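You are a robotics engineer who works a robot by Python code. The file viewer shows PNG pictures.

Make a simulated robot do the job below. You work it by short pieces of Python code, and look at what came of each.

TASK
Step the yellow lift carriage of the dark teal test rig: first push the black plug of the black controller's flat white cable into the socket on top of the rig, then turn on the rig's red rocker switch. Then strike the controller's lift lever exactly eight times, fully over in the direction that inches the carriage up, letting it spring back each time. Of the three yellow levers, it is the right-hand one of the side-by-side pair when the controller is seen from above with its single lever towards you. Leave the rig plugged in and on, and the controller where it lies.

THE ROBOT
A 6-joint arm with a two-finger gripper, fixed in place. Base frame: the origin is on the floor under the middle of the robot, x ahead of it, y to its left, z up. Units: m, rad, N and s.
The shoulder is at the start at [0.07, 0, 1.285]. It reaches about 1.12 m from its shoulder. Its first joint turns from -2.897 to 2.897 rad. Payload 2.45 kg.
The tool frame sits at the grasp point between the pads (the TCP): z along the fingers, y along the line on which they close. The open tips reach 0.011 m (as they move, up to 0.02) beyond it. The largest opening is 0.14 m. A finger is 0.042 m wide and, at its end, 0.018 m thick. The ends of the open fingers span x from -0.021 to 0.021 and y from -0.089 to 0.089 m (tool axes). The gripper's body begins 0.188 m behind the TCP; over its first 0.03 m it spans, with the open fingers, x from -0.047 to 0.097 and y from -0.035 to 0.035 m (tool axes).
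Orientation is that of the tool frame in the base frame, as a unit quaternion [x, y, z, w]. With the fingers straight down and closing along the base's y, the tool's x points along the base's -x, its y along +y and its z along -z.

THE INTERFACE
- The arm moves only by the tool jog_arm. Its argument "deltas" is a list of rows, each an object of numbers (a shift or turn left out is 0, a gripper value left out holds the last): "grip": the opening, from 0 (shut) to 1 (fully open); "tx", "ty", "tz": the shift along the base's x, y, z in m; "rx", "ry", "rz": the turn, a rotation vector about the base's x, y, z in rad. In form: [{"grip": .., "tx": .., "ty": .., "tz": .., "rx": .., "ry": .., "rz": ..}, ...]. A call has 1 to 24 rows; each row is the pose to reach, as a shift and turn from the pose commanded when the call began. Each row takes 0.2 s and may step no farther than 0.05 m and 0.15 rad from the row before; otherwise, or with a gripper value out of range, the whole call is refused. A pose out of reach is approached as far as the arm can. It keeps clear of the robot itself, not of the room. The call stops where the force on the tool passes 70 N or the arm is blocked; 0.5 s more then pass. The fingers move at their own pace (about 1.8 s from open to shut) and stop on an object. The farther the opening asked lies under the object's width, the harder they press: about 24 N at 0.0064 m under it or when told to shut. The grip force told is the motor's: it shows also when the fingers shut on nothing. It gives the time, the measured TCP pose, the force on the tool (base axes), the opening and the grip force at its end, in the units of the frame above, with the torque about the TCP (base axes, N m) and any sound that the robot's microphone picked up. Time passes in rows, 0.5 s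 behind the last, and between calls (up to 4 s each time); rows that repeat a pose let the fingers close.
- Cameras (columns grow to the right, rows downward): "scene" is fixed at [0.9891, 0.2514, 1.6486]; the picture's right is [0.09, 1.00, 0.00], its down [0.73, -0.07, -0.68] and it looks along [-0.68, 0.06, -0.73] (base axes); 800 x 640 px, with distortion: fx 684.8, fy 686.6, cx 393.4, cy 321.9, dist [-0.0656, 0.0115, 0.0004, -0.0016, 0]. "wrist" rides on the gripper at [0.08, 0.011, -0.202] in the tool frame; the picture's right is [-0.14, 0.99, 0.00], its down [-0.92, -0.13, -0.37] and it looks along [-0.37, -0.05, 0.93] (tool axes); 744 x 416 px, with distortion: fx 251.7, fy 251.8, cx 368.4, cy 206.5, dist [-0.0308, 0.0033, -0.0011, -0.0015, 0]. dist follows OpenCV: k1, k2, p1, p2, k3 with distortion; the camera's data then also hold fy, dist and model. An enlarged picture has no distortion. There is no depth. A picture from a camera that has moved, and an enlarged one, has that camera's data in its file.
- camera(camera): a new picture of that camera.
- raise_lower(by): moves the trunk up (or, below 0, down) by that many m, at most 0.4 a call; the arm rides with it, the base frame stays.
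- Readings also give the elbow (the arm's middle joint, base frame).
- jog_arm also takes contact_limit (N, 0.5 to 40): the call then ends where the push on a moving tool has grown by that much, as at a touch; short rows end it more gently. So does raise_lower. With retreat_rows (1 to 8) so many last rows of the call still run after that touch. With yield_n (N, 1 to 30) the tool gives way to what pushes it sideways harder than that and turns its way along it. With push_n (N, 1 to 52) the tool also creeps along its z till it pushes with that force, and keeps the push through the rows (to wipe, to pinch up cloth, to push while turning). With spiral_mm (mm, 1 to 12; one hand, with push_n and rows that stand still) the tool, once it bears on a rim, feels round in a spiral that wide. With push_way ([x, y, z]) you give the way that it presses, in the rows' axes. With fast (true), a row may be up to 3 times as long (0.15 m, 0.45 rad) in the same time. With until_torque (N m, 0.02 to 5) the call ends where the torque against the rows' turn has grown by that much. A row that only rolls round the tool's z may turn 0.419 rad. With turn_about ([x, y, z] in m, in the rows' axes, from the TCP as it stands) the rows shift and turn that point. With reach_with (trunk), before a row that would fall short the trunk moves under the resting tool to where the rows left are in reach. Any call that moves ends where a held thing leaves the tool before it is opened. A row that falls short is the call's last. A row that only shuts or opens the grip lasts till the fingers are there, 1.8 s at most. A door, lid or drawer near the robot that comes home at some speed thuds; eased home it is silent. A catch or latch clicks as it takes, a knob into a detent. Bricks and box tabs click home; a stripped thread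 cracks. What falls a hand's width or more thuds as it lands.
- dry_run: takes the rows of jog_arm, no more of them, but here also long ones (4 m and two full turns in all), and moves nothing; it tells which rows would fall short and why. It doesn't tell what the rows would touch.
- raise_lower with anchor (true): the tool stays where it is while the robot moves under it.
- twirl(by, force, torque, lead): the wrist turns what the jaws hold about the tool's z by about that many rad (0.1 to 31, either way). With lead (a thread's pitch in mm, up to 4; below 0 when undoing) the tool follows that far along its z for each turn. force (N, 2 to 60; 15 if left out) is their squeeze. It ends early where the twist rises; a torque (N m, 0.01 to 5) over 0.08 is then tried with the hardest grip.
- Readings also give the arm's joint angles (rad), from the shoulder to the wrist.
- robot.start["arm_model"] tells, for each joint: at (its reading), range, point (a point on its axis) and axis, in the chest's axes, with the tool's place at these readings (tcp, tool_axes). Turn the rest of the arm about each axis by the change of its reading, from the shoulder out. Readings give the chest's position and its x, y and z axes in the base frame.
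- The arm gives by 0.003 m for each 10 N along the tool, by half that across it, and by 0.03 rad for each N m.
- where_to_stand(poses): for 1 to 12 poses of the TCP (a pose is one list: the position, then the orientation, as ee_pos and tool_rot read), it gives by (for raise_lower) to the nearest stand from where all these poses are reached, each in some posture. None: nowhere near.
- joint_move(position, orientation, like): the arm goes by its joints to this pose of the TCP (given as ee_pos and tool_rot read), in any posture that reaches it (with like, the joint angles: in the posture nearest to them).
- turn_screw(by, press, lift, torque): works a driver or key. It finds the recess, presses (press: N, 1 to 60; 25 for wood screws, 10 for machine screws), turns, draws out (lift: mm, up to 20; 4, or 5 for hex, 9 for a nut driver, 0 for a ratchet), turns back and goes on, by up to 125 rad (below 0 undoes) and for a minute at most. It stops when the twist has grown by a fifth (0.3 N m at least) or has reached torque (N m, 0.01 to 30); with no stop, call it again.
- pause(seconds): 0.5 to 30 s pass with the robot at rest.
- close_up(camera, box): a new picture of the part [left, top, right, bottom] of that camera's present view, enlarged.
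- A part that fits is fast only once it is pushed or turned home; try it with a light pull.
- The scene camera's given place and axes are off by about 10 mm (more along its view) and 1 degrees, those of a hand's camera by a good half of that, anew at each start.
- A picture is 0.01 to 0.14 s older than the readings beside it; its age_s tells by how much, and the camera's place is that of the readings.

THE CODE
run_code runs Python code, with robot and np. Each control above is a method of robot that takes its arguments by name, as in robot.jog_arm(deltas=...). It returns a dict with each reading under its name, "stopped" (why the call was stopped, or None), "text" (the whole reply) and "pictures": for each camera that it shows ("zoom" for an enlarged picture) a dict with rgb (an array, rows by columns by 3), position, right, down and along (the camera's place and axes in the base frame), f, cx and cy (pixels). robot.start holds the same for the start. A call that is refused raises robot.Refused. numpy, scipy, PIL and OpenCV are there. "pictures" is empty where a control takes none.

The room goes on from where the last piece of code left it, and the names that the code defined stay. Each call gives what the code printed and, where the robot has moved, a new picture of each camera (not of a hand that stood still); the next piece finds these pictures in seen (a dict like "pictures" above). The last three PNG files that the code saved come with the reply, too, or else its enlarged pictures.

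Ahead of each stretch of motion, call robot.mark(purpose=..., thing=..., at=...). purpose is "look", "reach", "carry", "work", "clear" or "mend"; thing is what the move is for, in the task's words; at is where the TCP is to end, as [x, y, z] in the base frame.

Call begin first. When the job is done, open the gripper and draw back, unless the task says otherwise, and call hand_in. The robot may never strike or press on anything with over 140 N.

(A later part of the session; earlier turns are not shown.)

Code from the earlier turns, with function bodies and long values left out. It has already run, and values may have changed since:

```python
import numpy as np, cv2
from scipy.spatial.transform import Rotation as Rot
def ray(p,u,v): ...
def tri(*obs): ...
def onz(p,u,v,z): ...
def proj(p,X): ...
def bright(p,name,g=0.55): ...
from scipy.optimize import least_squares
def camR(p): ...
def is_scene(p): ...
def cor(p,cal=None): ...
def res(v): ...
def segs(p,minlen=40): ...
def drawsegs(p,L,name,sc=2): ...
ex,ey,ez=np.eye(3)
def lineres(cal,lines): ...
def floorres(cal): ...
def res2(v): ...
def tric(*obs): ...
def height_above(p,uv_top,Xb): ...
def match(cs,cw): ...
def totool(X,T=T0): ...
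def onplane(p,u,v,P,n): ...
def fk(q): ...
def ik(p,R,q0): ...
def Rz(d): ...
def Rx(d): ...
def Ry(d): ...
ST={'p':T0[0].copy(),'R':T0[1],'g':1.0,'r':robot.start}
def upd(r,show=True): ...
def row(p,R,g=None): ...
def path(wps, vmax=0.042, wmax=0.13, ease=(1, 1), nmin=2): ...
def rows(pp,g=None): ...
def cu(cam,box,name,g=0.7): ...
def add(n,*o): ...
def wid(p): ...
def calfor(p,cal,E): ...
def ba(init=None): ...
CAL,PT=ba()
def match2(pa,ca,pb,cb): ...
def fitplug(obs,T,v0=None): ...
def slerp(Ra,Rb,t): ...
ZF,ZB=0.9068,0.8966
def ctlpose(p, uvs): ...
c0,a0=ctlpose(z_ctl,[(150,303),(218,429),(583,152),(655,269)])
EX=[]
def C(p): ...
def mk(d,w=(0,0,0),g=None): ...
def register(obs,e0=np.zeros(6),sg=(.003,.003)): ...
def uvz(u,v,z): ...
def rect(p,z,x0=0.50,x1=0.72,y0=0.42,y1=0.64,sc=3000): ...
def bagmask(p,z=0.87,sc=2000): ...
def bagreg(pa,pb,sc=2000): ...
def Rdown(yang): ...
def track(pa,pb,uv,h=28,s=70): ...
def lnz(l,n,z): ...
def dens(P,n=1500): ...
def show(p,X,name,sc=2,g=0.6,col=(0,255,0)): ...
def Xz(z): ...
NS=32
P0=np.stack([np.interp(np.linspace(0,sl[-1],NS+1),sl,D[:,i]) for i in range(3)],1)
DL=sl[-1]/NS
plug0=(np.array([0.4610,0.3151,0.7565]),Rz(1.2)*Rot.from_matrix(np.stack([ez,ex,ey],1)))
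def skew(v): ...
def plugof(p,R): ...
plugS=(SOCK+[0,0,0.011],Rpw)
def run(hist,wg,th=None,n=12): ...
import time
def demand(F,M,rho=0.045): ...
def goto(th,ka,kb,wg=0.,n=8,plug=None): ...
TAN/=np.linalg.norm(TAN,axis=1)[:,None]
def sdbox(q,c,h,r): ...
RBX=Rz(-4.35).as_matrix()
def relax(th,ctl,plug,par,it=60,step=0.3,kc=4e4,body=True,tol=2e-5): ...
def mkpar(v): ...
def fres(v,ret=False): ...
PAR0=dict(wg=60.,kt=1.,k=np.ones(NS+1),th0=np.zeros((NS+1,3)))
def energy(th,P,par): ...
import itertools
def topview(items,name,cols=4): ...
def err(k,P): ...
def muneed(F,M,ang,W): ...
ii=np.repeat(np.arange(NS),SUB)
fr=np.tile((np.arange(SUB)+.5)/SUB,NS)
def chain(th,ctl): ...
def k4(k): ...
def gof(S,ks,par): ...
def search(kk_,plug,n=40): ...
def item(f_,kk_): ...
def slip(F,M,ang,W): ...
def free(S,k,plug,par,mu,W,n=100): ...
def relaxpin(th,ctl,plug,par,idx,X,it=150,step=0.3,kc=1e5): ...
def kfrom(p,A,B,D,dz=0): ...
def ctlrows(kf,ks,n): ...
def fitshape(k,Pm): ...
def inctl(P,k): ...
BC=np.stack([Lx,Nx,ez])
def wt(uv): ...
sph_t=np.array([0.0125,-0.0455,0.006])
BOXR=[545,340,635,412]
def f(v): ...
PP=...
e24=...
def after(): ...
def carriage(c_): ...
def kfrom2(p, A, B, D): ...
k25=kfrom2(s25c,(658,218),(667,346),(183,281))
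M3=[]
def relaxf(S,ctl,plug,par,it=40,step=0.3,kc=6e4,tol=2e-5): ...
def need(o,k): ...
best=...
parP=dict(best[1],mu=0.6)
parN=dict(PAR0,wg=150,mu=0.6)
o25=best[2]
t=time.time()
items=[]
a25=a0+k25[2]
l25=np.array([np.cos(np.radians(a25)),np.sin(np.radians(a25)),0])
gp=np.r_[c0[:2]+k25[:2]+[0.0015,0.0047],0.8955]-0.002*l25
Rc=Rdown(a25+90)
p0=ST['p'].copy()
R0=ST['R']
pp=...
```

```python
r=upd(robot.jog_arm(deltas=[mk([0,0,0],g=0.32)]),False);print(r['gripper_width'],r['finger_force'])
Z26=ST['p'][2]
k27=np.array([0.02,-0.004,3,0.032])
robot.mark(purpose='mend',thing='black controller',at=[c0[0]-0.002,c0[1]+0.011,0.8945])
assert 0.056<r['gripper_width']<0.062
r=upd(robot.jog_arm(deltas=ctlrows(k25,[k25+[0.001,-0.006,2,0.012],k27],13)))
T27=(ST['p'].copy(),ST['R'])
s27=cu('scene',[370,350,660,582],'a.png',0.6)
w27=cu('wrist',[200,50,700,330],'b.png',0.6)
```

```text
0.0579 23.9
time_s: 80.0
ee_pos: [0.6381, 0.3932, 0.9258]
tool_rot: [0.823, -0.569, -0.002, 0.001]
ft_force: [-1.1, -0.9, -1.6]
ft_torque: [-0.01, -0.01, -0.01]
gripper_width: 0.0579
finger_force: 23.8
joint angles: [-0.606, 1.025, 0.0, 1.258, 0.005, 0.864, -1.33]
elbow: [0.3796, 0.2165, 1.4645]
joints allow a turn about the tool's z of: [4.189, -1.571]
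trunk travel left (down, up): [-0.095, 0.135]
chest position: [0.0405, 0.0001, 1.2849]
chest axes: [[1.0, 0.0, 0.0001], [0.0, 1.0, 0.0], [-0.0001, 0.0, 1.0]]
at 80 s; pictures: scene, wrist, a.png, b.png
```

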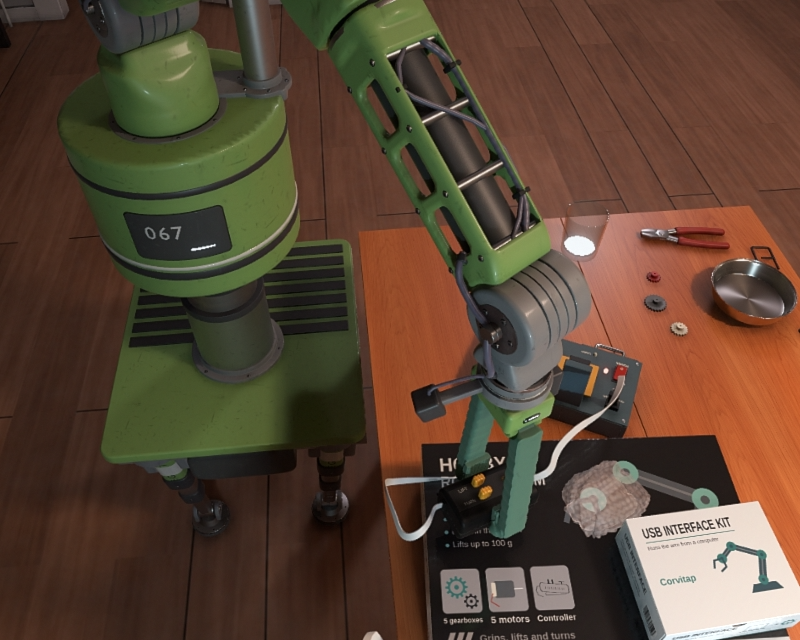

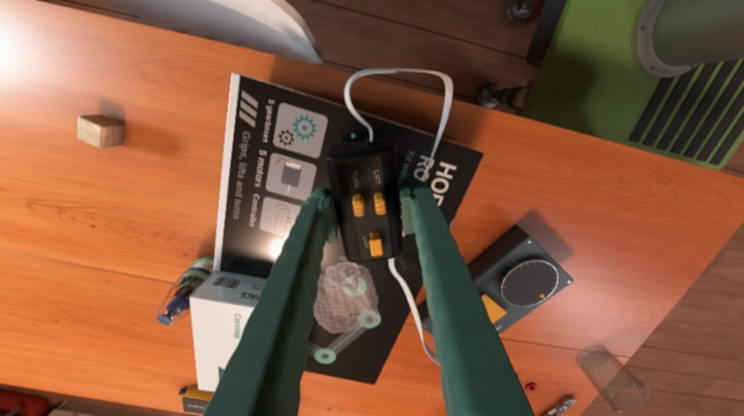

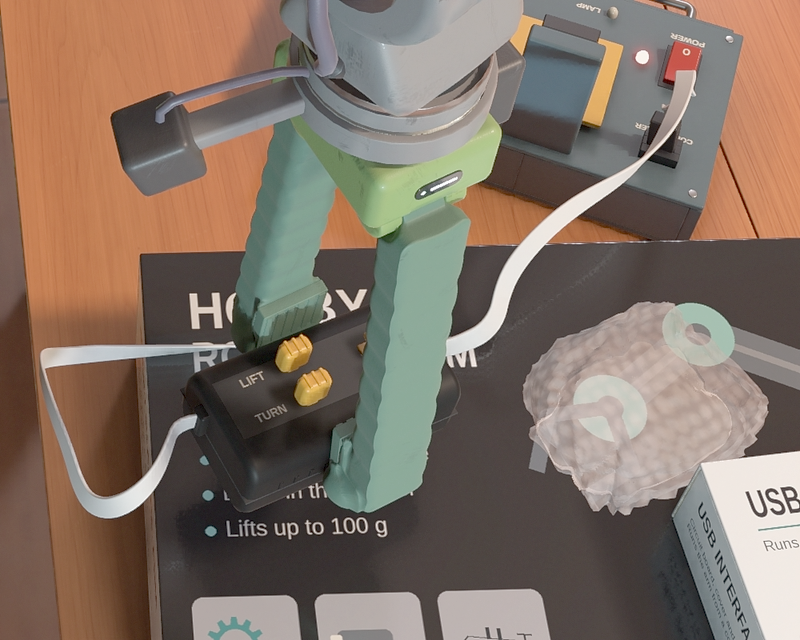

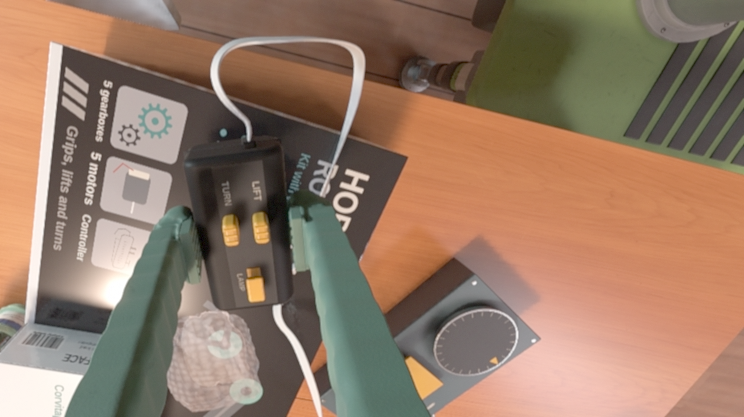

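```python
k28=np.array([-0.002,0.007,3,0.0012])
rr=ctlrows(k27,[[0.028,-0.005,2,0.016],[0.026,-0.004,2,0.002],k28],18)
last=rr[-1]
rr+=[dict(last,tz=last['tz']-z) for z in (0.001,0.0017)]
r=upd(robot.jog_arm(deltas=rr,contact_limit=6))
T28=(ST['p'].copy(),ST['R'])
s28=cu('scene',[370,350,660,582],'a.png',0.6)
w28=cu('wrist',[200,50,700,330],'b.png',0.6)
BOXC=[425,440,550,540];s28c=cu('scene',BOXC,'c.png',0.6)
```

```text
time_s: 84.3
ee_pos: [0.6175, 0.4052, 0.895]
tool_rot: [0.822, -0.569, -0.002, 0.002]
ft_force: [0.5, 0.6, -1.4]
ft_torque: [-0.01, 0.0, -0.03]
gripper_width: 0.0579
finger_force: 23.6
joint angles: [-0.637, 1.052, 0.0, 1.299, 0.005, 0.794, -1.297]
elbow: [0.3769, 0.2262, 1.4553]
joints allow a turn about the tool's z of: [4.189, -1.571]
trunk travel left (down, up): [-0.095, 0.135]
chest position: [0.0407, 0.0002, 1.2849]
chest axes: [[1.0, 0.0, -0.0001], [0.0, 1.0, 0.0], [0.0001, 0.0, 1.0]]
at 84 s; pictures: scene, wrist, a.png, b.png, c.png
```

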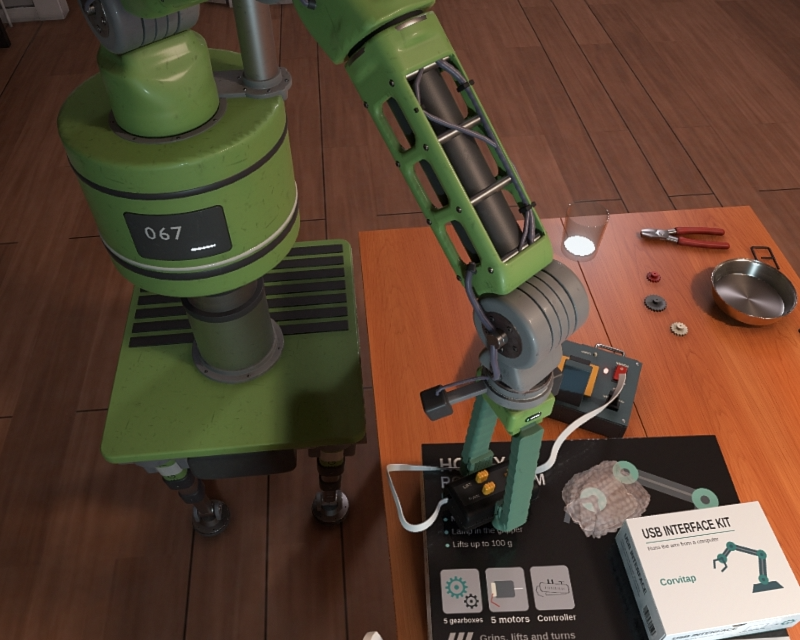

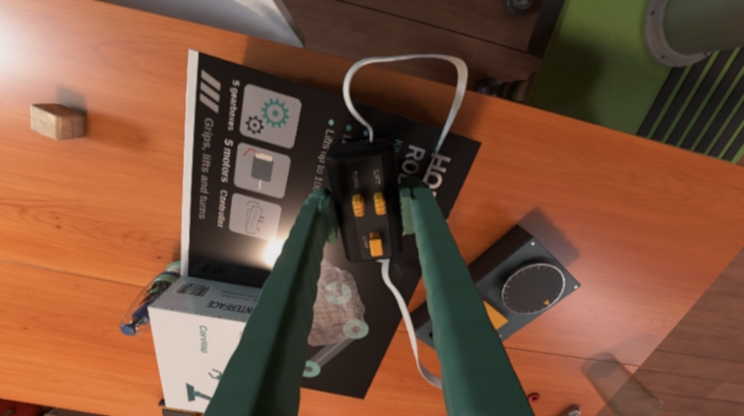

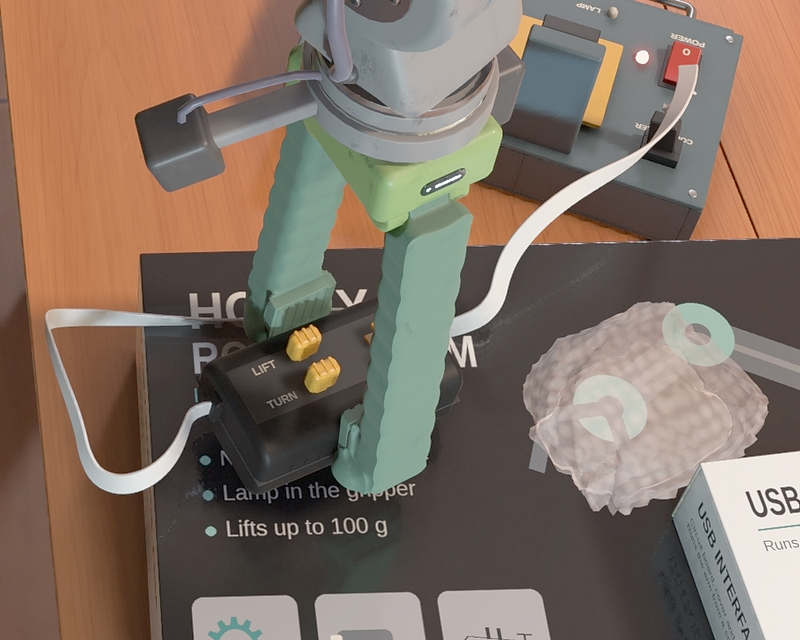

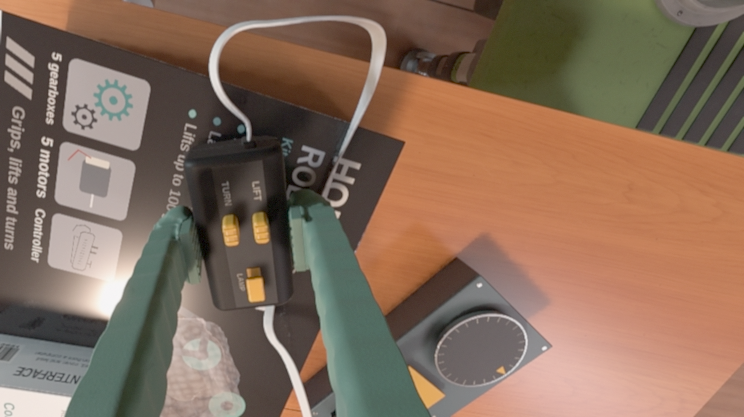

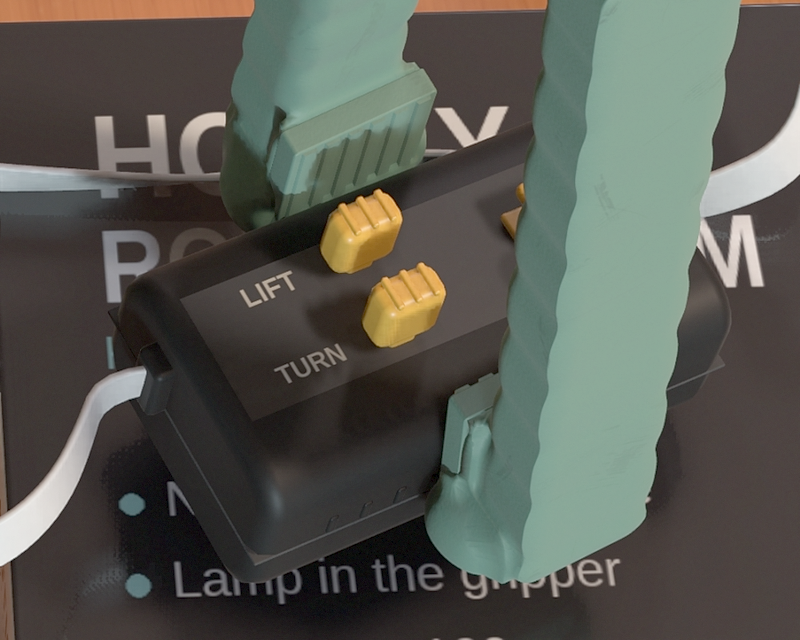

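```python
r=upd(robot.jog_arm(deltas=[mk([0,0,-0.001]),mk([0,0,-0.001],g=0.52)]))
T29=(ST['p'].copy(),ST['R'])
s29c=cu('scene',BOXC,'a.png',0.6)
wL=cu('wrist',[300,165,440,243],'b.png',0.6)
for uv in [(268,290),(310,365)]:
    q,sc=track(s28c,s29c,uv);print(BC@(onz(C(s29c),*q,0.9065)-onz(C(s28c),*uv,0.9065))*1e3,sc)
```

```text
time_s: 85.4
ee_pos: [0.6171, 0.4052, 0.8932]
tool_rot: [0.822, -0.569, -0.002, 0.002]
ft_force: [0.0, -0.1, 1.0]
ft_torque: [-0.05, 0.01, 0.0]
gripper_width: 0.0727
finger_force: 0.1
joint angles: [-0.637, 1.054, 0.0, 1.299, 0.005, 0.792, -1.297]
elbow: [0.3767, 0.2238, 1.4573]
joints allow a turn about the tool's z of: [4.189, -1.571]
trunk travel left (down, up): [-0.095, 0.135]
chest position: [0.0406, 0.0002, 1.2849]
chest axes: [[1.0, 0.0, 0.0], [0.0, 1.0, 0.0], [0.0, 0.0, 1.0]]
[ 0.0096 -0.2591  0.    ] 0.9920414
[-0.0691 -0.2812  0.    ] 0.95327115
at 85 s; pictures: scene, wrist, a.png, b.png
```

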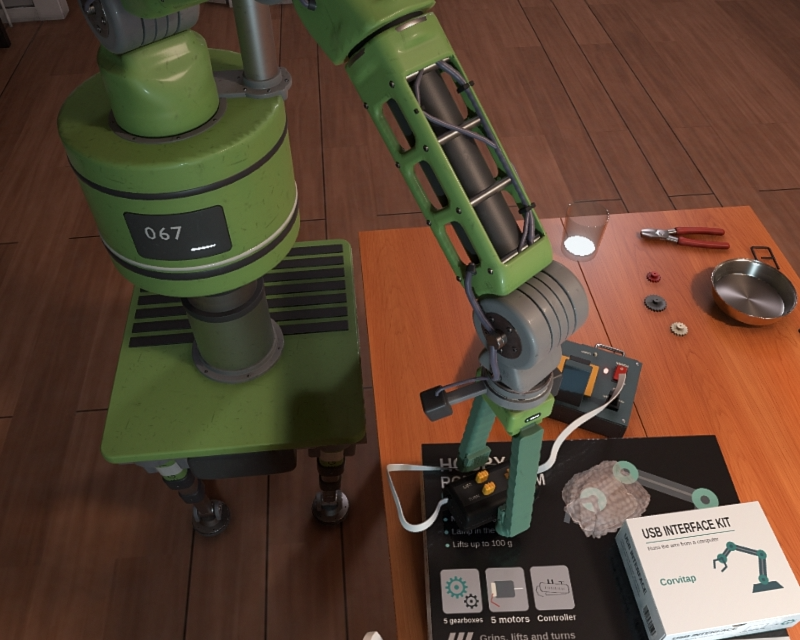

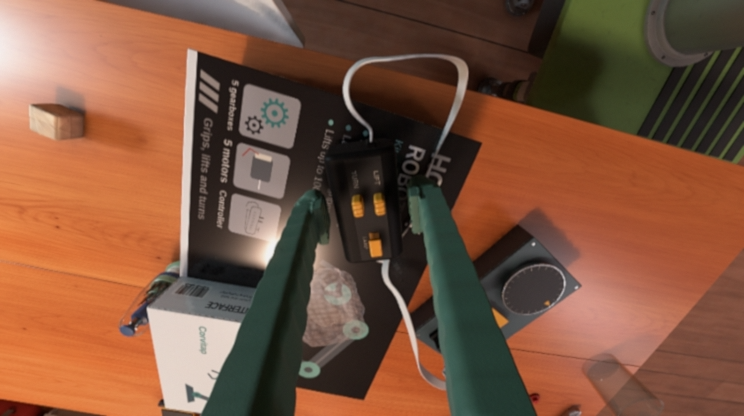

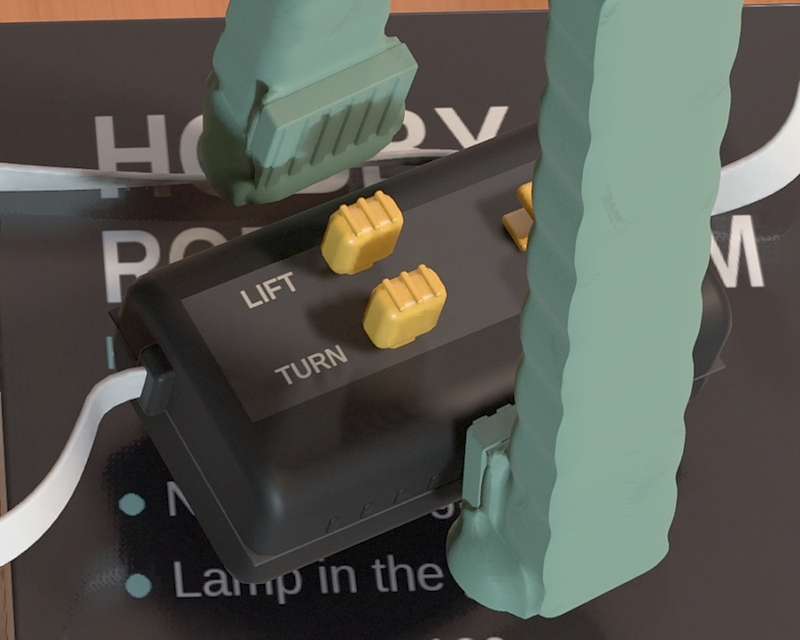

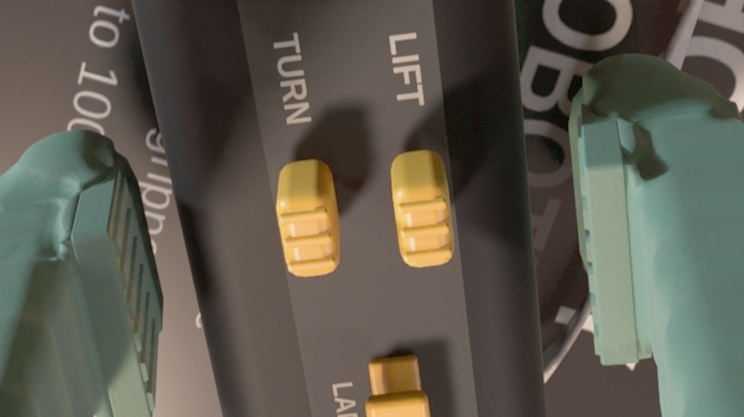

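```python
k29=kfrom(s29c,(181,299),(254,422),(520,318));print(k29)
aL=a0+k29[2];Lx=np.array([np.cos(np.radians(aL)),np.sin(np.radians(aL)),0]);Nx=np.array([-Lx[1],Lx[0],0]);BC=np.stack([Lx,Nx,ez])
def wt(uv):return totool(onplane(wL,*uv,T29[0]+T29[1].apply([0,0,-0.0272]),ez),T29)
bias=np.array([(wt((584,166))[0]+wt((603,364))[0])/2,(wt((584,166))[1]+wt((108,233))[1])/2,0])
lev_t=wt((424.5,230))-bias;print(bias,lev_t)
LEV=T29[0]+T29[1].apply(lev_t)
RL=Rdown(aL+90)
hov=LEV+Lx*(-0.0046-0.003-0.0125)+Nx*0.001+[0,0,0.0145]-RL.apply(sph_t);print(hov,BC@(hov-ST['p']))
robot.mark(purpose='reach',thing='lift lever',at=hov.tolist())
p0=ST['p'].copy();R0=ST['R']
pp=path([(p0+[0,0,0.046],R0),(p0+(hov-p0)*[.3,.3,0]+[0,0,0.058],slerp(R0,RL,.4)),(p0+(hov-p0)*[.92,.92,0]+[0,0,0.055],RL),(hov,RL)],vmax=0.014)
print(np.array([BC@(p+R.apply(sph_t)-LEV)*1e3 for p,R in pp]).round(0).tolist())
r=upd(robot.jog_arm(deltas=rows(pp)))
T30=(ST['p'].copy(),ST['R'])
BOXL=[440,440,545,524]
s30=cu('scene',BOXL,'a.png',0.7);w30=cu('wrist',[250,150,428,250],'b.png',0.6);c30=cu('scene',BOXR,'c.png',0.7);print(carriage(c30))
```

```text
[-0.0015  0.0061  1.3105  0.    ]
[0.0015 0.0019 0.    ] [ 0.0094  0.0107 -0.0271]
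[0.569  0.3704 0.9409] [-0.0173  0.0568  0.0477]
[[-1.0, -56.0, -30.0], [-1.0, -56.0, -21.0], [-1.0, -56.0, -9.0], [-1.0, -56.0, 4.0], [-2.0, -54.0, 17.0], [-6.0, -44.0, 24.0], [-10.0, -31.0, 25.0], [-14.0, -19.0, 24.0], [-18.0, -7.0, 23.0], [-20.0, -0.0, 18.0], [-20.0, 1.0, 14.0]]
time_s: 88.1
ee_pos: [0.5696, 0.3707, 0.9412]
tool_rot: [0.816, -0.579, 0.001, 0.0]
ft_force: [0.2, -1.2, 0.2]
ft_torque: [0.02, 0.0, 0.05]
gripper_width: 0.0727
finger_force: 0.0
joint angles: [-0.641, 0.86, 0.0, 1.574, -0.005, 0.707, -1.264]
elbow: [0.3455, 0.2038, 1.5273]
joints allow a turn about the tool's z of: [4.189, -1.745]
trunk travel left (down, up): [-0.095, 0.135]
chest position: [0.0405, 0.0002, 1.2849]
chest axes: [[1.0, 0.0, 0.0001], [0.0, 1.0, 0.0], [-0.0001, 0.0, 1.0]]
(np.float64(2.63), array([471.2118, 245.0794]), np.float32(0.9956267))
at 88 s; pictures: scene, wrist, a.png, b.png, c.png
```

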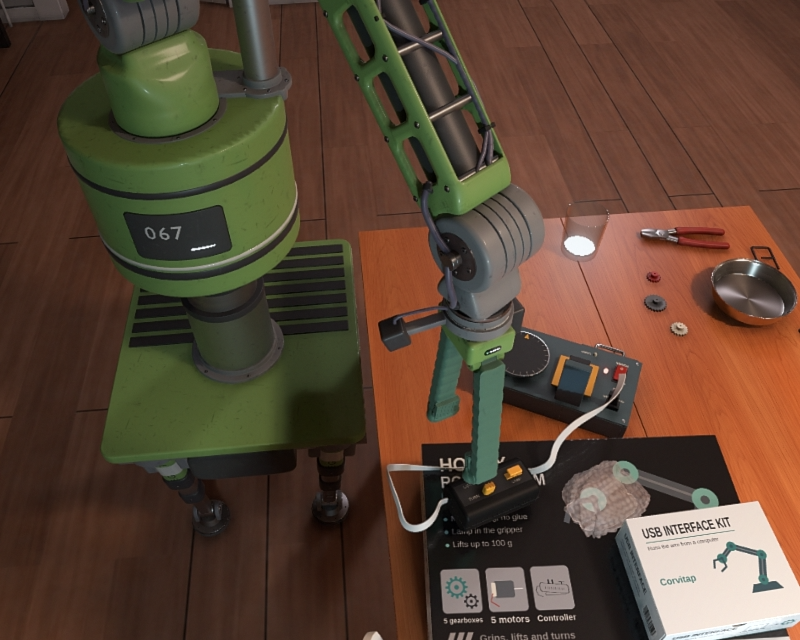

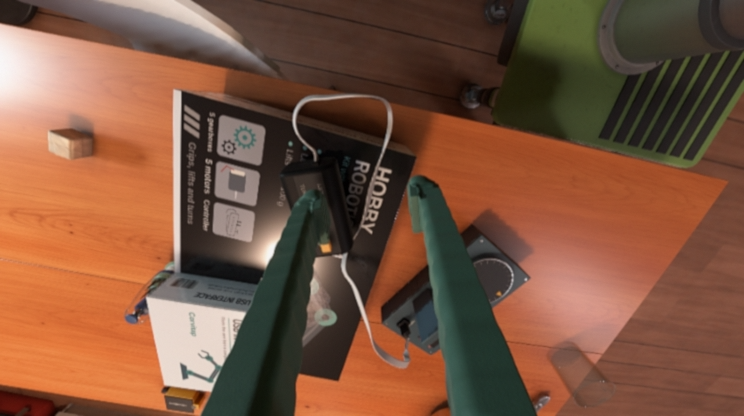

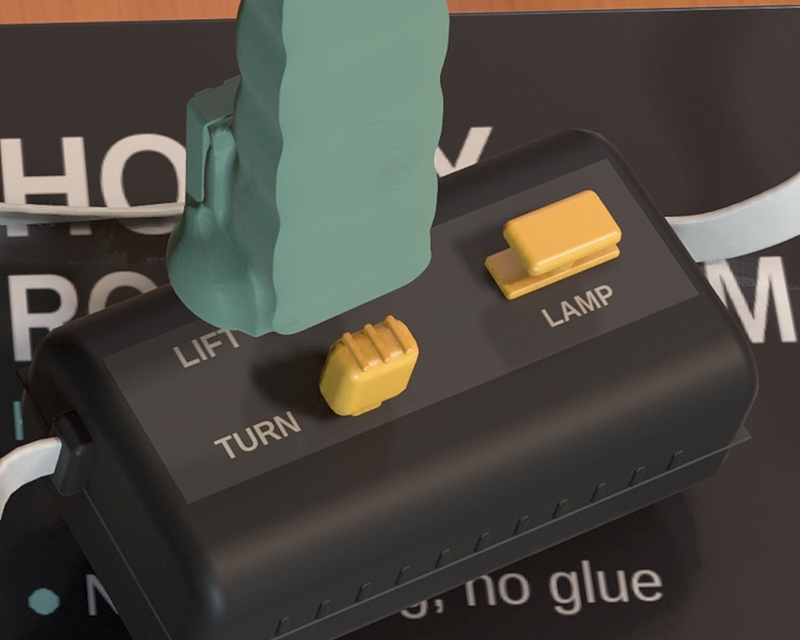

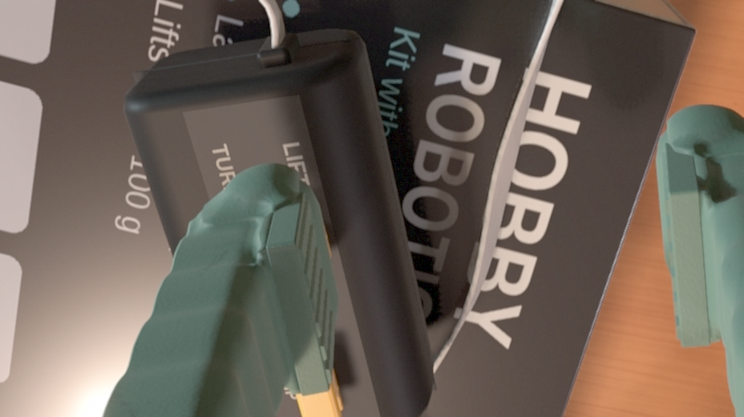

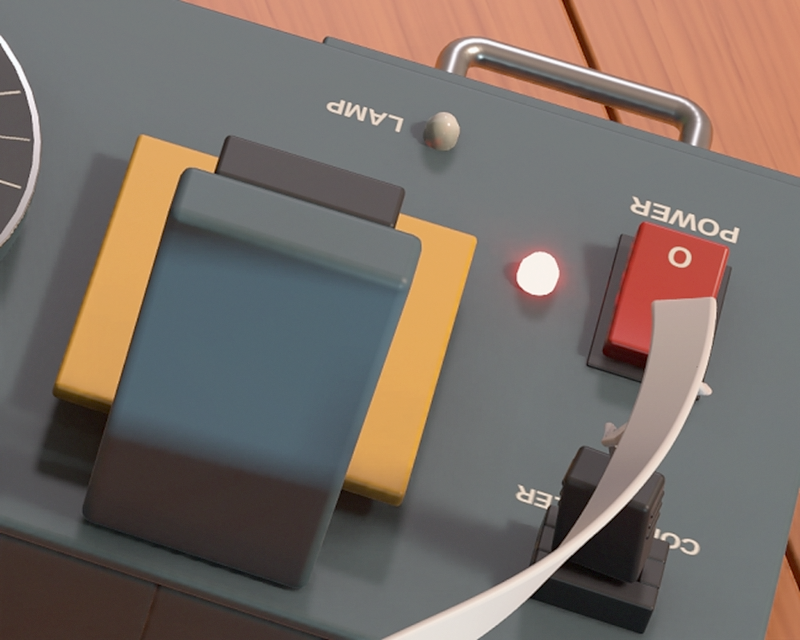

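```python
k30=kfrom2(s30,(607,159),(698,294),(189,503));print(k30)
aL=a0+k30[2];Lx=np.array([np.cos(np.radians(aL)),np.sin(np.radians(aL)),0]);Nx=np.array([-Lx[1],Lx[0],0]);BC=np.stack([Lx,Nx,ez])
TRN=np.mean([onz(C(s30),*a,z) for a,z in zip([(347,335),(365,367),(369,327),(387,358),(390,319),(408,350)],[.9203,.9203,.9199,.9199,.9195,.9195])],0)
LEV3=np.mean([onz(C(s29c),*a,z) for a,z in zip([(342,207),(357,232),(360,200),(376,225),(379,193),(394,218)],[.9203,.9203,.9199,.9199,.9195,.9195])],0);print(BC@(TRN-LEV3)*1e3)
e30=register([(w30,(299,96),onz(C(s30),103,358,ZF)),(w30,(183,114),onz(C(s30),189,503,ZF)),(w30,(694,30),PT['box corner']),(w30,(592,86),PP[5]),(w30,(509,342),PP[4])],e24,(.002,.001));EX.append((w30['position'],e30))
X,e=tric((s30,207,124),(w30,268,249));print('pad back corner',BC@(X-LEV3)*1e3,e)
X,e=tric((s30,188,102),(w30,296,247));print('pad face corner',BC@(X-LEV3)*1e3,e)
def f(v):
    r=[]
    for p,L in [(s30,[(171,232),(167,260),(175,289),(192,308),(215,321)]),(w30,[(227,184),(245,169),(268,163),(290,167)])]:
        for uv in L:
            o,d=ray(C(p),*uv);r.append(np.linalg.norm(np.cross(LEV3+BC.T@v-o,d))-0.0095)
    return np.array(r)*1e3
s=least_squares(f,[-.02,0,.014]);print('sphere',s.x*1e3,s.fun.round(1))
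```

```text
[-0.0021  0.0063  2.2236  0.    ]
[ -0.5542 -17.1671   0.    ]
E [-0.0004 -0.0031 -0.0012 -0.0002 -0.0004  0.0023] [ 0.5  0.1  0.9  0.   0.1 -0.9 -1.7 -1.3 -0.1  2.3 -0.1 -0.1  0.1 -0.2 -0.2 -0.3]
pad back corner [-21.7684   6.4722  46.245 ] [6.0936259302900435e-05, 6.093625930279082e-05]
pad face corner [-21.662   11.5121  45.4924] [0.00046807091511746386, 0.00046807091511736726]
sphere [-19.6887  -0.7343  14.7334] [ 0.  -0.2 -0.2 -0.3  0.1  0.3 -0.   0.1  0.5]
at 88 s; pictures: none, as the robot has not moved
```

```python
robot.mark(purpose='work',thing='lift lever',at=(ST['p']+lnz(11,1,-6.5)).tolist())
r=upd(robot.jog_arm(deltas=[mk(lnz(0,1.0,-z)) for z in [2,3.5,4.5,5.3,6,6.7,7.4,8.1,8.8]],contact_limit=2.5))
T31=(ST['p'].copy(),ST['R']);print(BC@(T31[0]-T30[0])*1e3)
s31=cu('scene',BOXL,'a.png',0.7)
TRK=[('LAMP text',(577,306),.899),('TURN text',(258,435),.906),('lamp lever',(560,222),.909),('turn lever',(378,342),.92)]
def after(ref=s30):
    s_=cu('scene',BOXL,'a.png',0.7);c_=cu('scene',BOXR,'c.png',0.7);out_=[]
    for nm,uv,z in TRK:
        q,sc=track(ref,s_,uv,h=28,s=90);d=BC@(onz(C(s_),*q,z)-onz(C(ref),*uv,z))*1e3;print(nm,d.round(2),round(float(sc),2));out_.append(d)
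    print('finger px',track(ref,s_,(205,125),h=16,s=60)[0]-(205,125),'carriage',carriage(c_))
    return s_,c_,np.array(out_)
_=after()
print('px per mm down',proj(C(s30),LEV3+lnz(-21.7,6.5,45.2))-proj(C(s30),LEV3+lnz(-21.7,6.5,46.2)),'n',proj(C(s30),LEV3+lnz(-21.7,7.5,46.2))-proj(C(s30),LEV3+lnz(-21.7,6.5,46.2)))
```

```text
time_s: 89.3
ee_pos: [0.5672, 0.3694, 0.9379]
tool_rot: [0.816, -0.579, 0.001, 0.0]
ft_force: [-0.7, -0.7, 0.4]
ft_torque: [-0.03, -0.04, -0.02]
gripper_width: 0.0727
finger_force: 0.0
joint angles: [-0.642, 0.864, 0.0, 1.578, -0.005, 0.7, -1.262]
elbow: [0.344, 0.2042, 1.5227]
joints allow a turn about the tool's z of: [4.189, -1.745]
trunk travel left (down, up): [-0.095, 0.135]
chest position: [0.0406, 0.0002, 1.2849]
chest axes: [[1.0, 0.0, 0.0], [0.0, 1.0, 0.0], [0.0, 0.0, 1.0]]
stopped in row 4: the force on the tool changed by as much as was asked; the commanded pose now lies on the row's line, as far along as the tool got
[-0.4074  2.6989 -3.3   ]
LAMP text [0.02 0.   0.  ] 1.0
TURN text [0.02 0.03 0.  ] 0.99
lamp lever [-0.01  0.01  0.  ] 1.0
turn lever [0.02 0.02 0.  ] 1.0
finger px [-6.208   5.2866] carriage (np.float64(2.63), array([471.2227, 245.0809]), np.float32(0.9952753))
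px per mm down [[-0.4742  3.3714]] n [[-3.2562 -5.2083]]
at 89 s; pictures: scene, wrist, a.png, c.png
```

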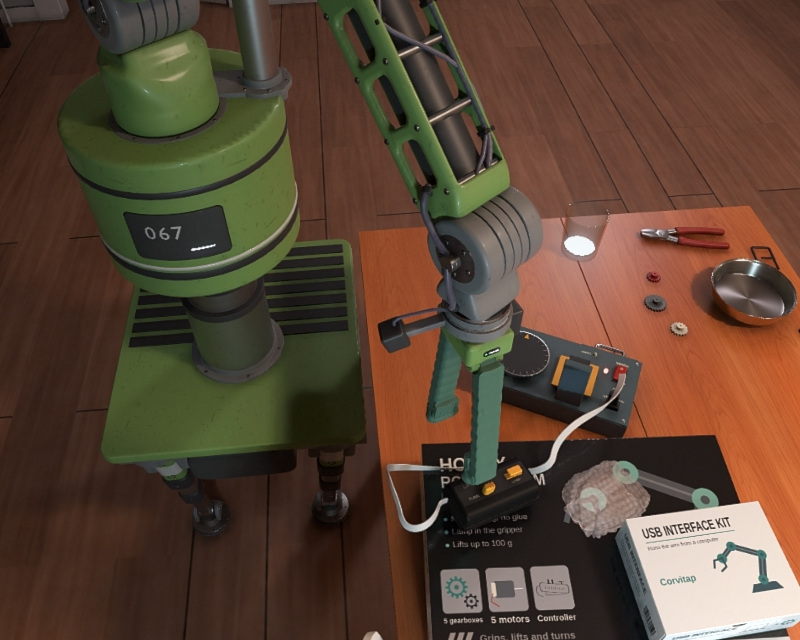

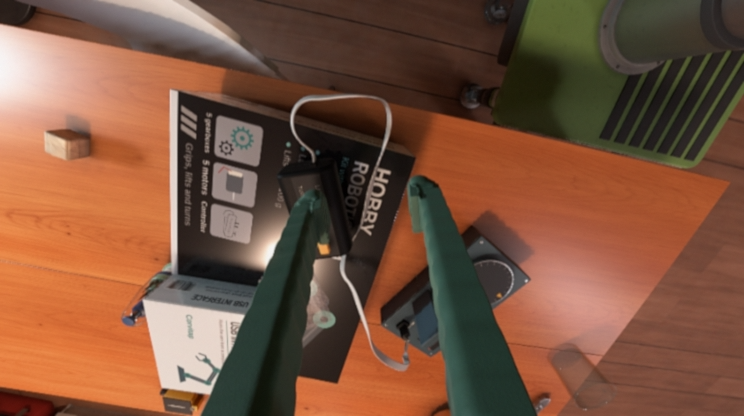

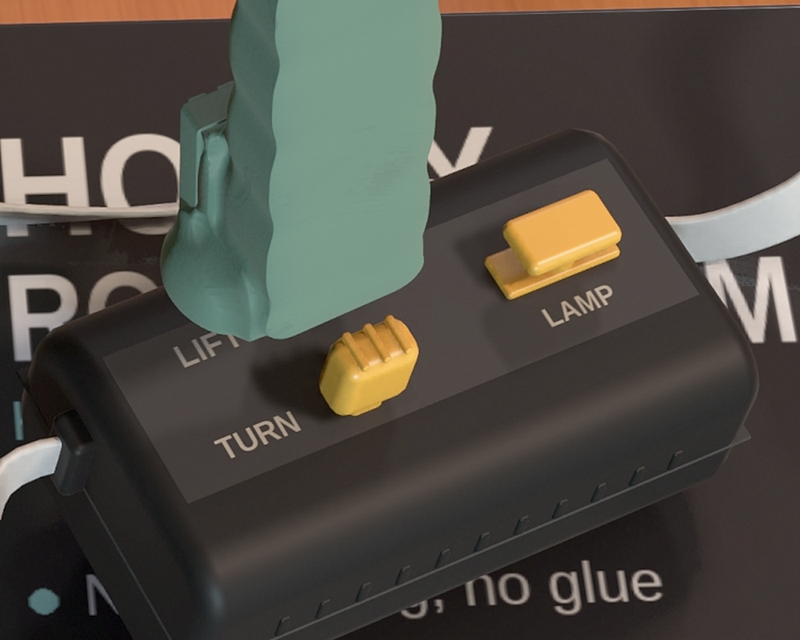

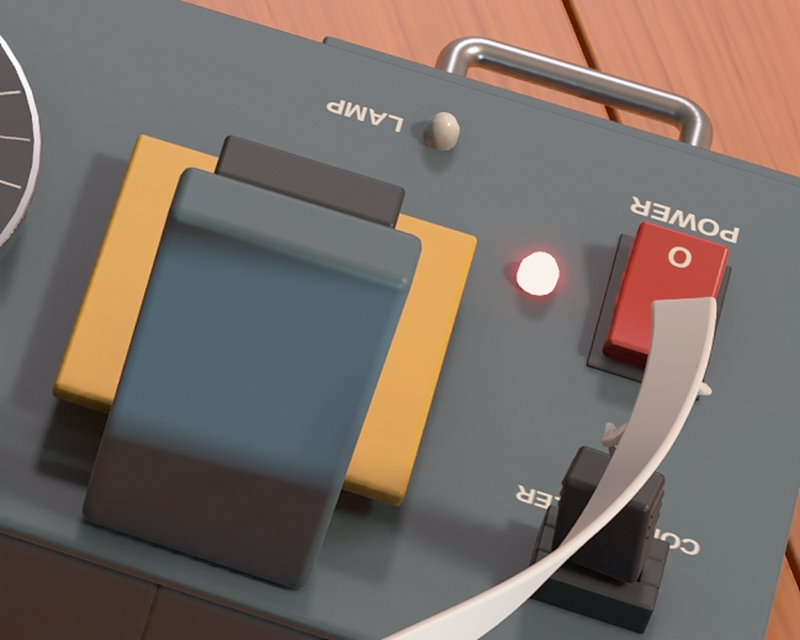

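```python
rr=[mk(lnz(l,0,z)) for l,z in [(0,-1.6),(6,-1.7),(12,-2.2),(12,-2.2),(7.5,-1.5),(3,2.0),(0,1.0)]]
r=upd(robot.jog_arm(deltas=rr))
s32,c32,d32=after()
```

```text
time_s: 91.1
ee_pos: [0.5669, 0.3693, 0.9384]
tool_rot: [0.816, -0.579, 0.001, 0.001]
ft_force: [-0.3, 0.5, 0.2]
ft_torque: [0.0, 0.02, 0.0]
gripper_width: 0.0727
finger_force: 0.0
joint angles: [-0.641, 0.862, 0.0, 1.578, -0.005, 0.702, -1.264]
elbow: [0.3451, 0.2053, 1.5227]
joints allow a turn about the tool's z of: [4.189, -1.745]
trunk travel left (down, up): [-0.095, 0.135]
chest position: [0.0406, 0.0002, 1.2849]
chest axes: [[1.0, 0.0, 0.0], [0.0, 1.0, 0.0], [0.0, 0.0, 1.0]]
heard: thud
LAMP text [ 1.71 -0.92  0.  ] 0.96
TURN text [ 1.72 -0.13 -0.  ] 0.98
lamp lever [ 2.02 -0.96  0.  ] 1.0
turn lever [ 1.76 -0.41  0.  ] 0.99
finger px [-7.3062  4.7866] carriage (np.float64(11.89), array([482.6652, 213.2543]), np.float32(0.9918108))
at 91 s; pictures: scene, wrist, a.png, c.png
```

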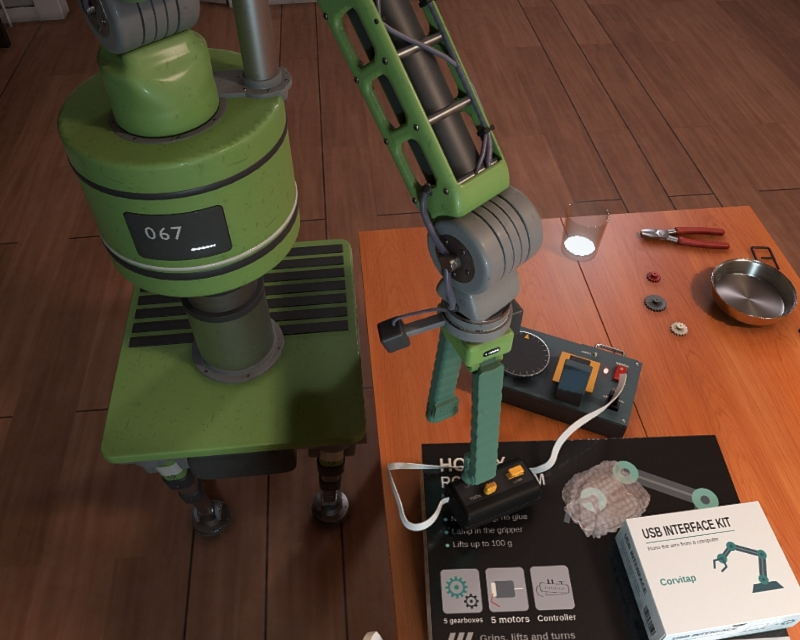

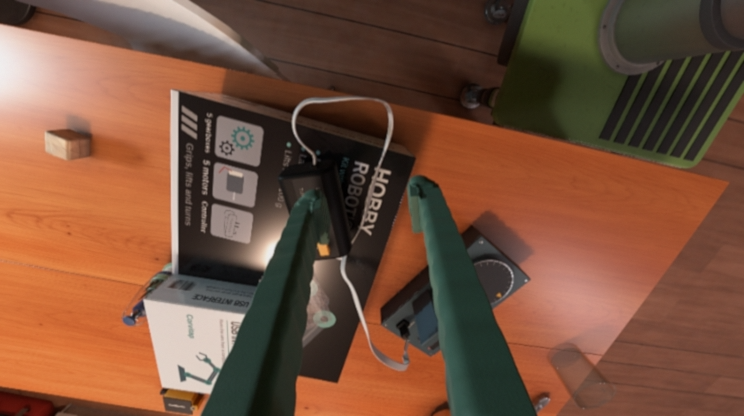

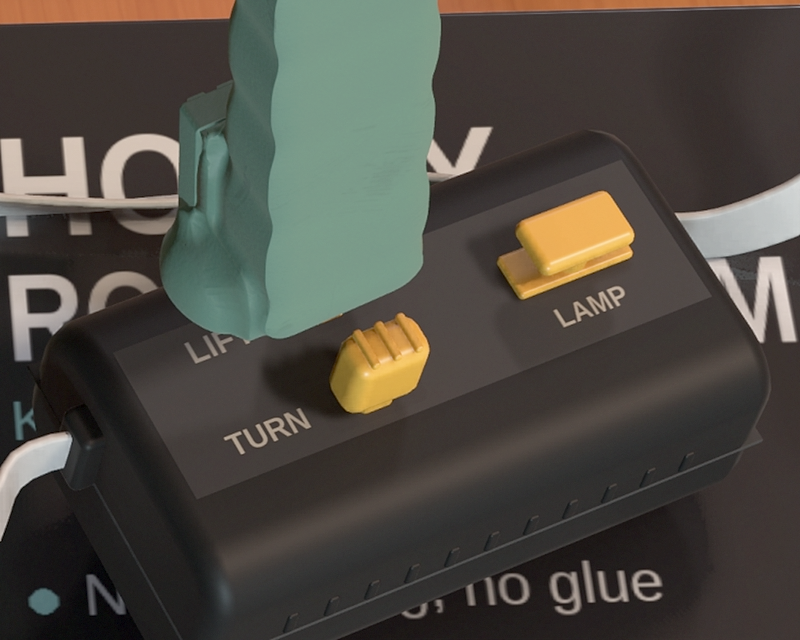

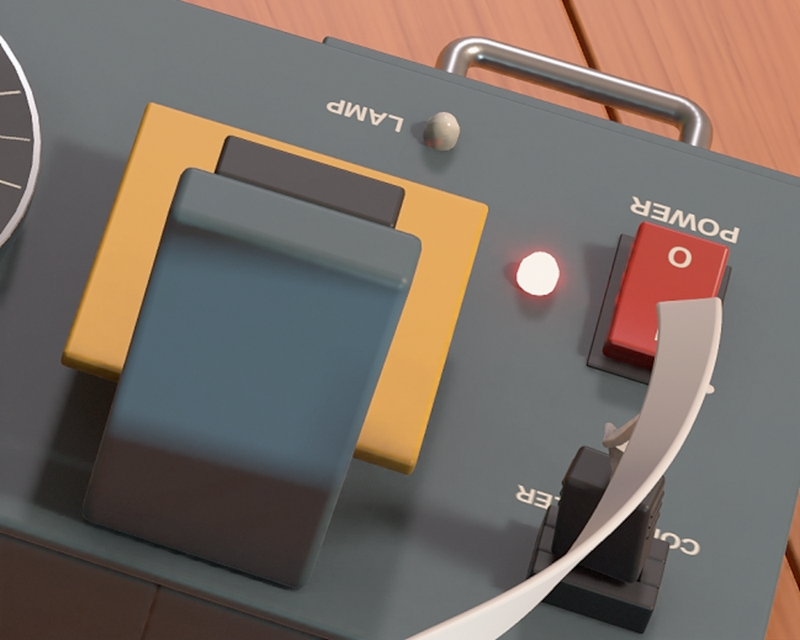

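```python
def stroke(prof,l0=0.,n0=0.):
    return [mk(lnz(l+l0,n0,z-1.0)) for l,z in prof]
profA=[(0,-1.6),(5,-1.7),(14.5,-2.3),(5,-1.4),(2,1.0)]
r=upd(robot.jog_arm(deltas=stroke(profA,2.0,-0.8)))
s33,c33,d33=after();print((d33-d32).round(2))
```

```text
time_s: 92.4
ee_pos: [0.5652, 0.3738, 0.9386]
tool_rot: [0.816, -0.579, 0.0, 0.0]
ft_force: [-0.3, 0.2, -0.1]
ft_torque: [0.03, -0.02, 0.0]
gripper_width: 0.0727
finger_force: 0.1
joint angles: [-0.646, 0.864, 0.0, 1.574, -0.005, 0.702, -1.258]
elbow: [0.3421, 0.2028, 1.5269]
joints allow a turn about the tool's z of: [4.189, -1.745]
trunk travel left (down, up): [-0.095, 0.135]
chest position: [0.0405, 0.0004, 1.2849]
chest axes: [[1.0, 0.0001, 0.0001], [-0.0001, 1.0, -0.0001], [-0.0001, 0.0001, 1.0]]
heard: thud
LAMP text [ 5.3  -1.87  0.  ] 0.94
TURN text [ 5.33 -0.05  0.  ] 0.96
lamp lever [ 5.12 -1.87  0.  ] 0.99
turn lever [ 5.3  -0.62  0.  ] 0.99
finger px [16.7964 -6.1021] carriage (np.float64(17.89), array([490.0625, 192.3881]), np.float32(0.99284774))
[[ 3.6  -0.95  0.  ]
 [ 3.61  0.08  0.  ]
 [ 3.09 -0.91  0.  ]
 [ 3.54 -0.21  0.  ]]
at 92 s; pictures: scene, wrist, a.png, c.png
```

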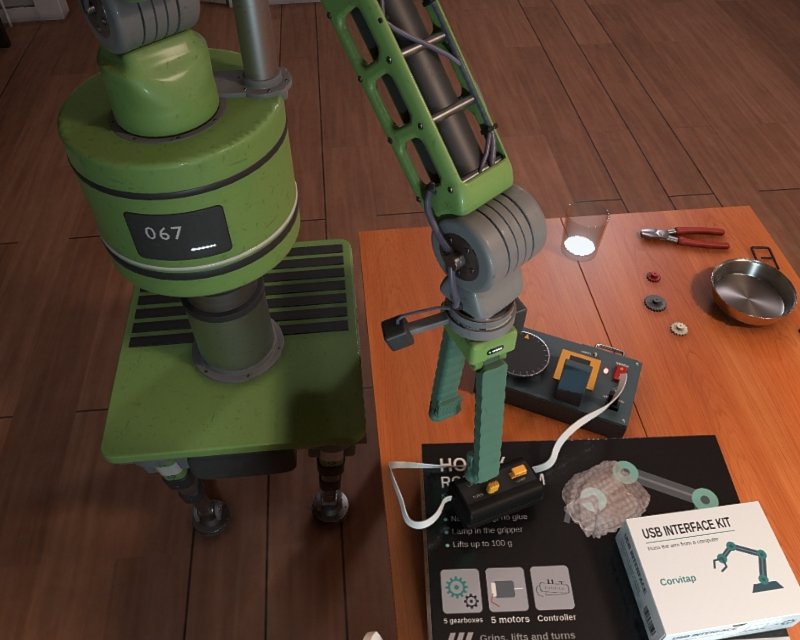

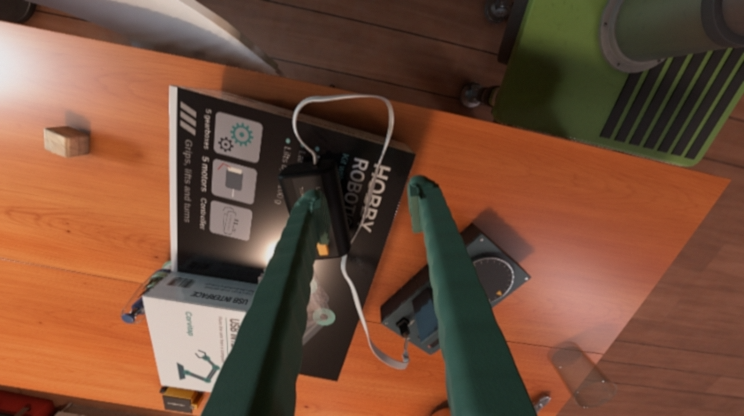

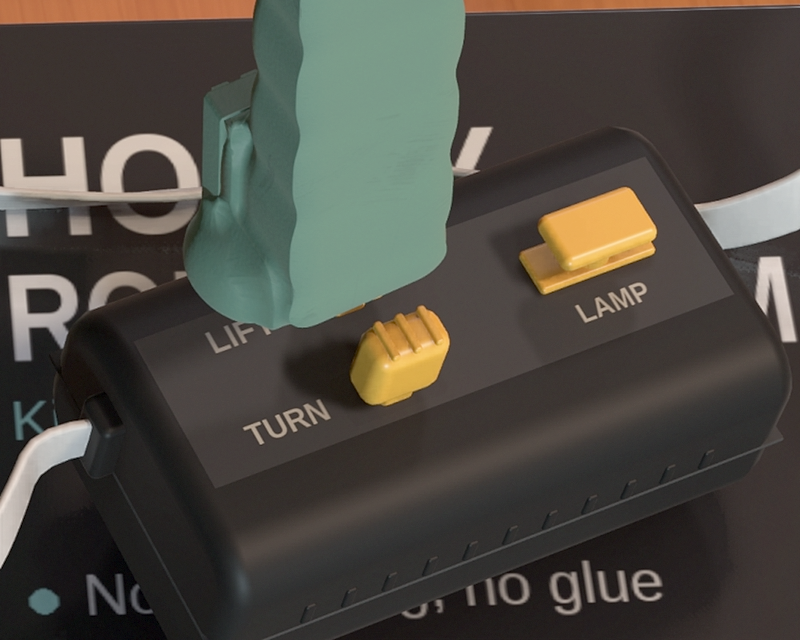

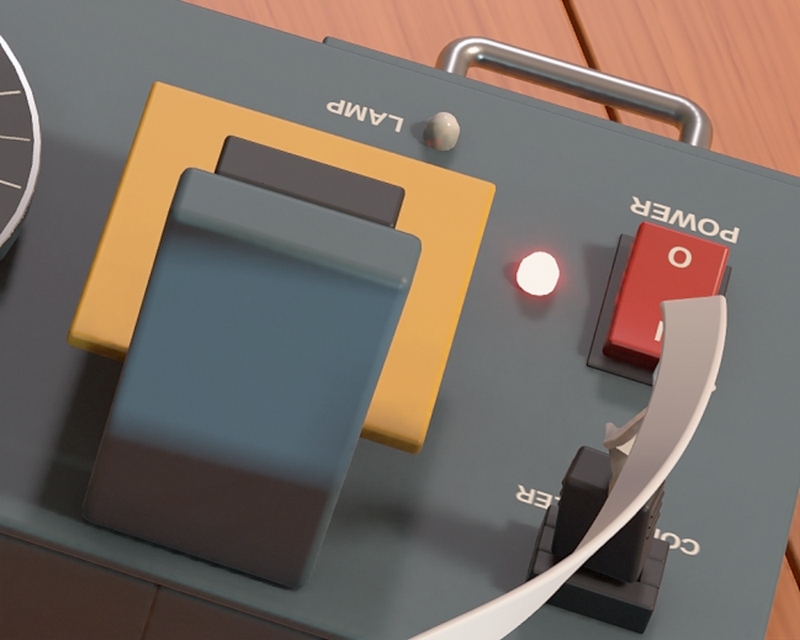

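```python
r=upd(robot.jog_arm(deltas=stroke([(0,-1.6),(13,-2.3),(3.5,-1.6),(3.5,-1.6),(3.5,-1.6)],2.0,-0.4)))
s34,c34,d34=after();print((d34-d33).round(2))
w34=cu('wrist',[280,185,404,255],'b.png',0.6)
```

```text
time_s: 93.5
ee_pos: [0.5648, 0.3811, 0.9364]
tool_rot: [0.816, -0.579, 0.002, 0.0]
ft_force: [-0.4, -0.4, 2.5]
mean force: [0.14, -0.45, 2.02]
ft_torque: [0.05, -0.14, -0.03]
gripper_width: 0.0727
finger_force: 0.2
joint angles: [-0.658, 0.869, 0.0, 1.567, -0.005, 0.703, -1.244]
elbow: [0.3405, 0.212, 1.5226]
joints allow a turn about the tool's z of: [4.189, -1.745]
trunk travel left (down, up): [-0.095, 0.135]
chest position: [0.0403, 0.0004, 1.2849]
chest axes: [[1.0, 0.0, 0.0002], [0.0, 1.0, -0.0002], [-0.0002, 0.0002, 1.0]]
heard: thud
LAMP text [ 8.52 -2.31  0.  ] 0.93
TURN text [8.58 0.1  0.  ] 0.93
lamp lever [ 9.83 -2.54  0.  ] 0.99
turn lever [ 8.54 -0.66  0.  ] 0.98
finger px [ 56.3712 -18.9052] carriage (np.float64(24.54), array([498.4442, 169.0785]), np.float32(0.99096483))
[[ 3.22 -0.44  0.  ]
 [ 3.25  0.15  0.  ]
 [ 4.72 -0.67  0.  ]
 [ 3.24 -0.04  0.  ]]
at 94 s; pictures: scene, wrist, a.png, c.png, b.png
```

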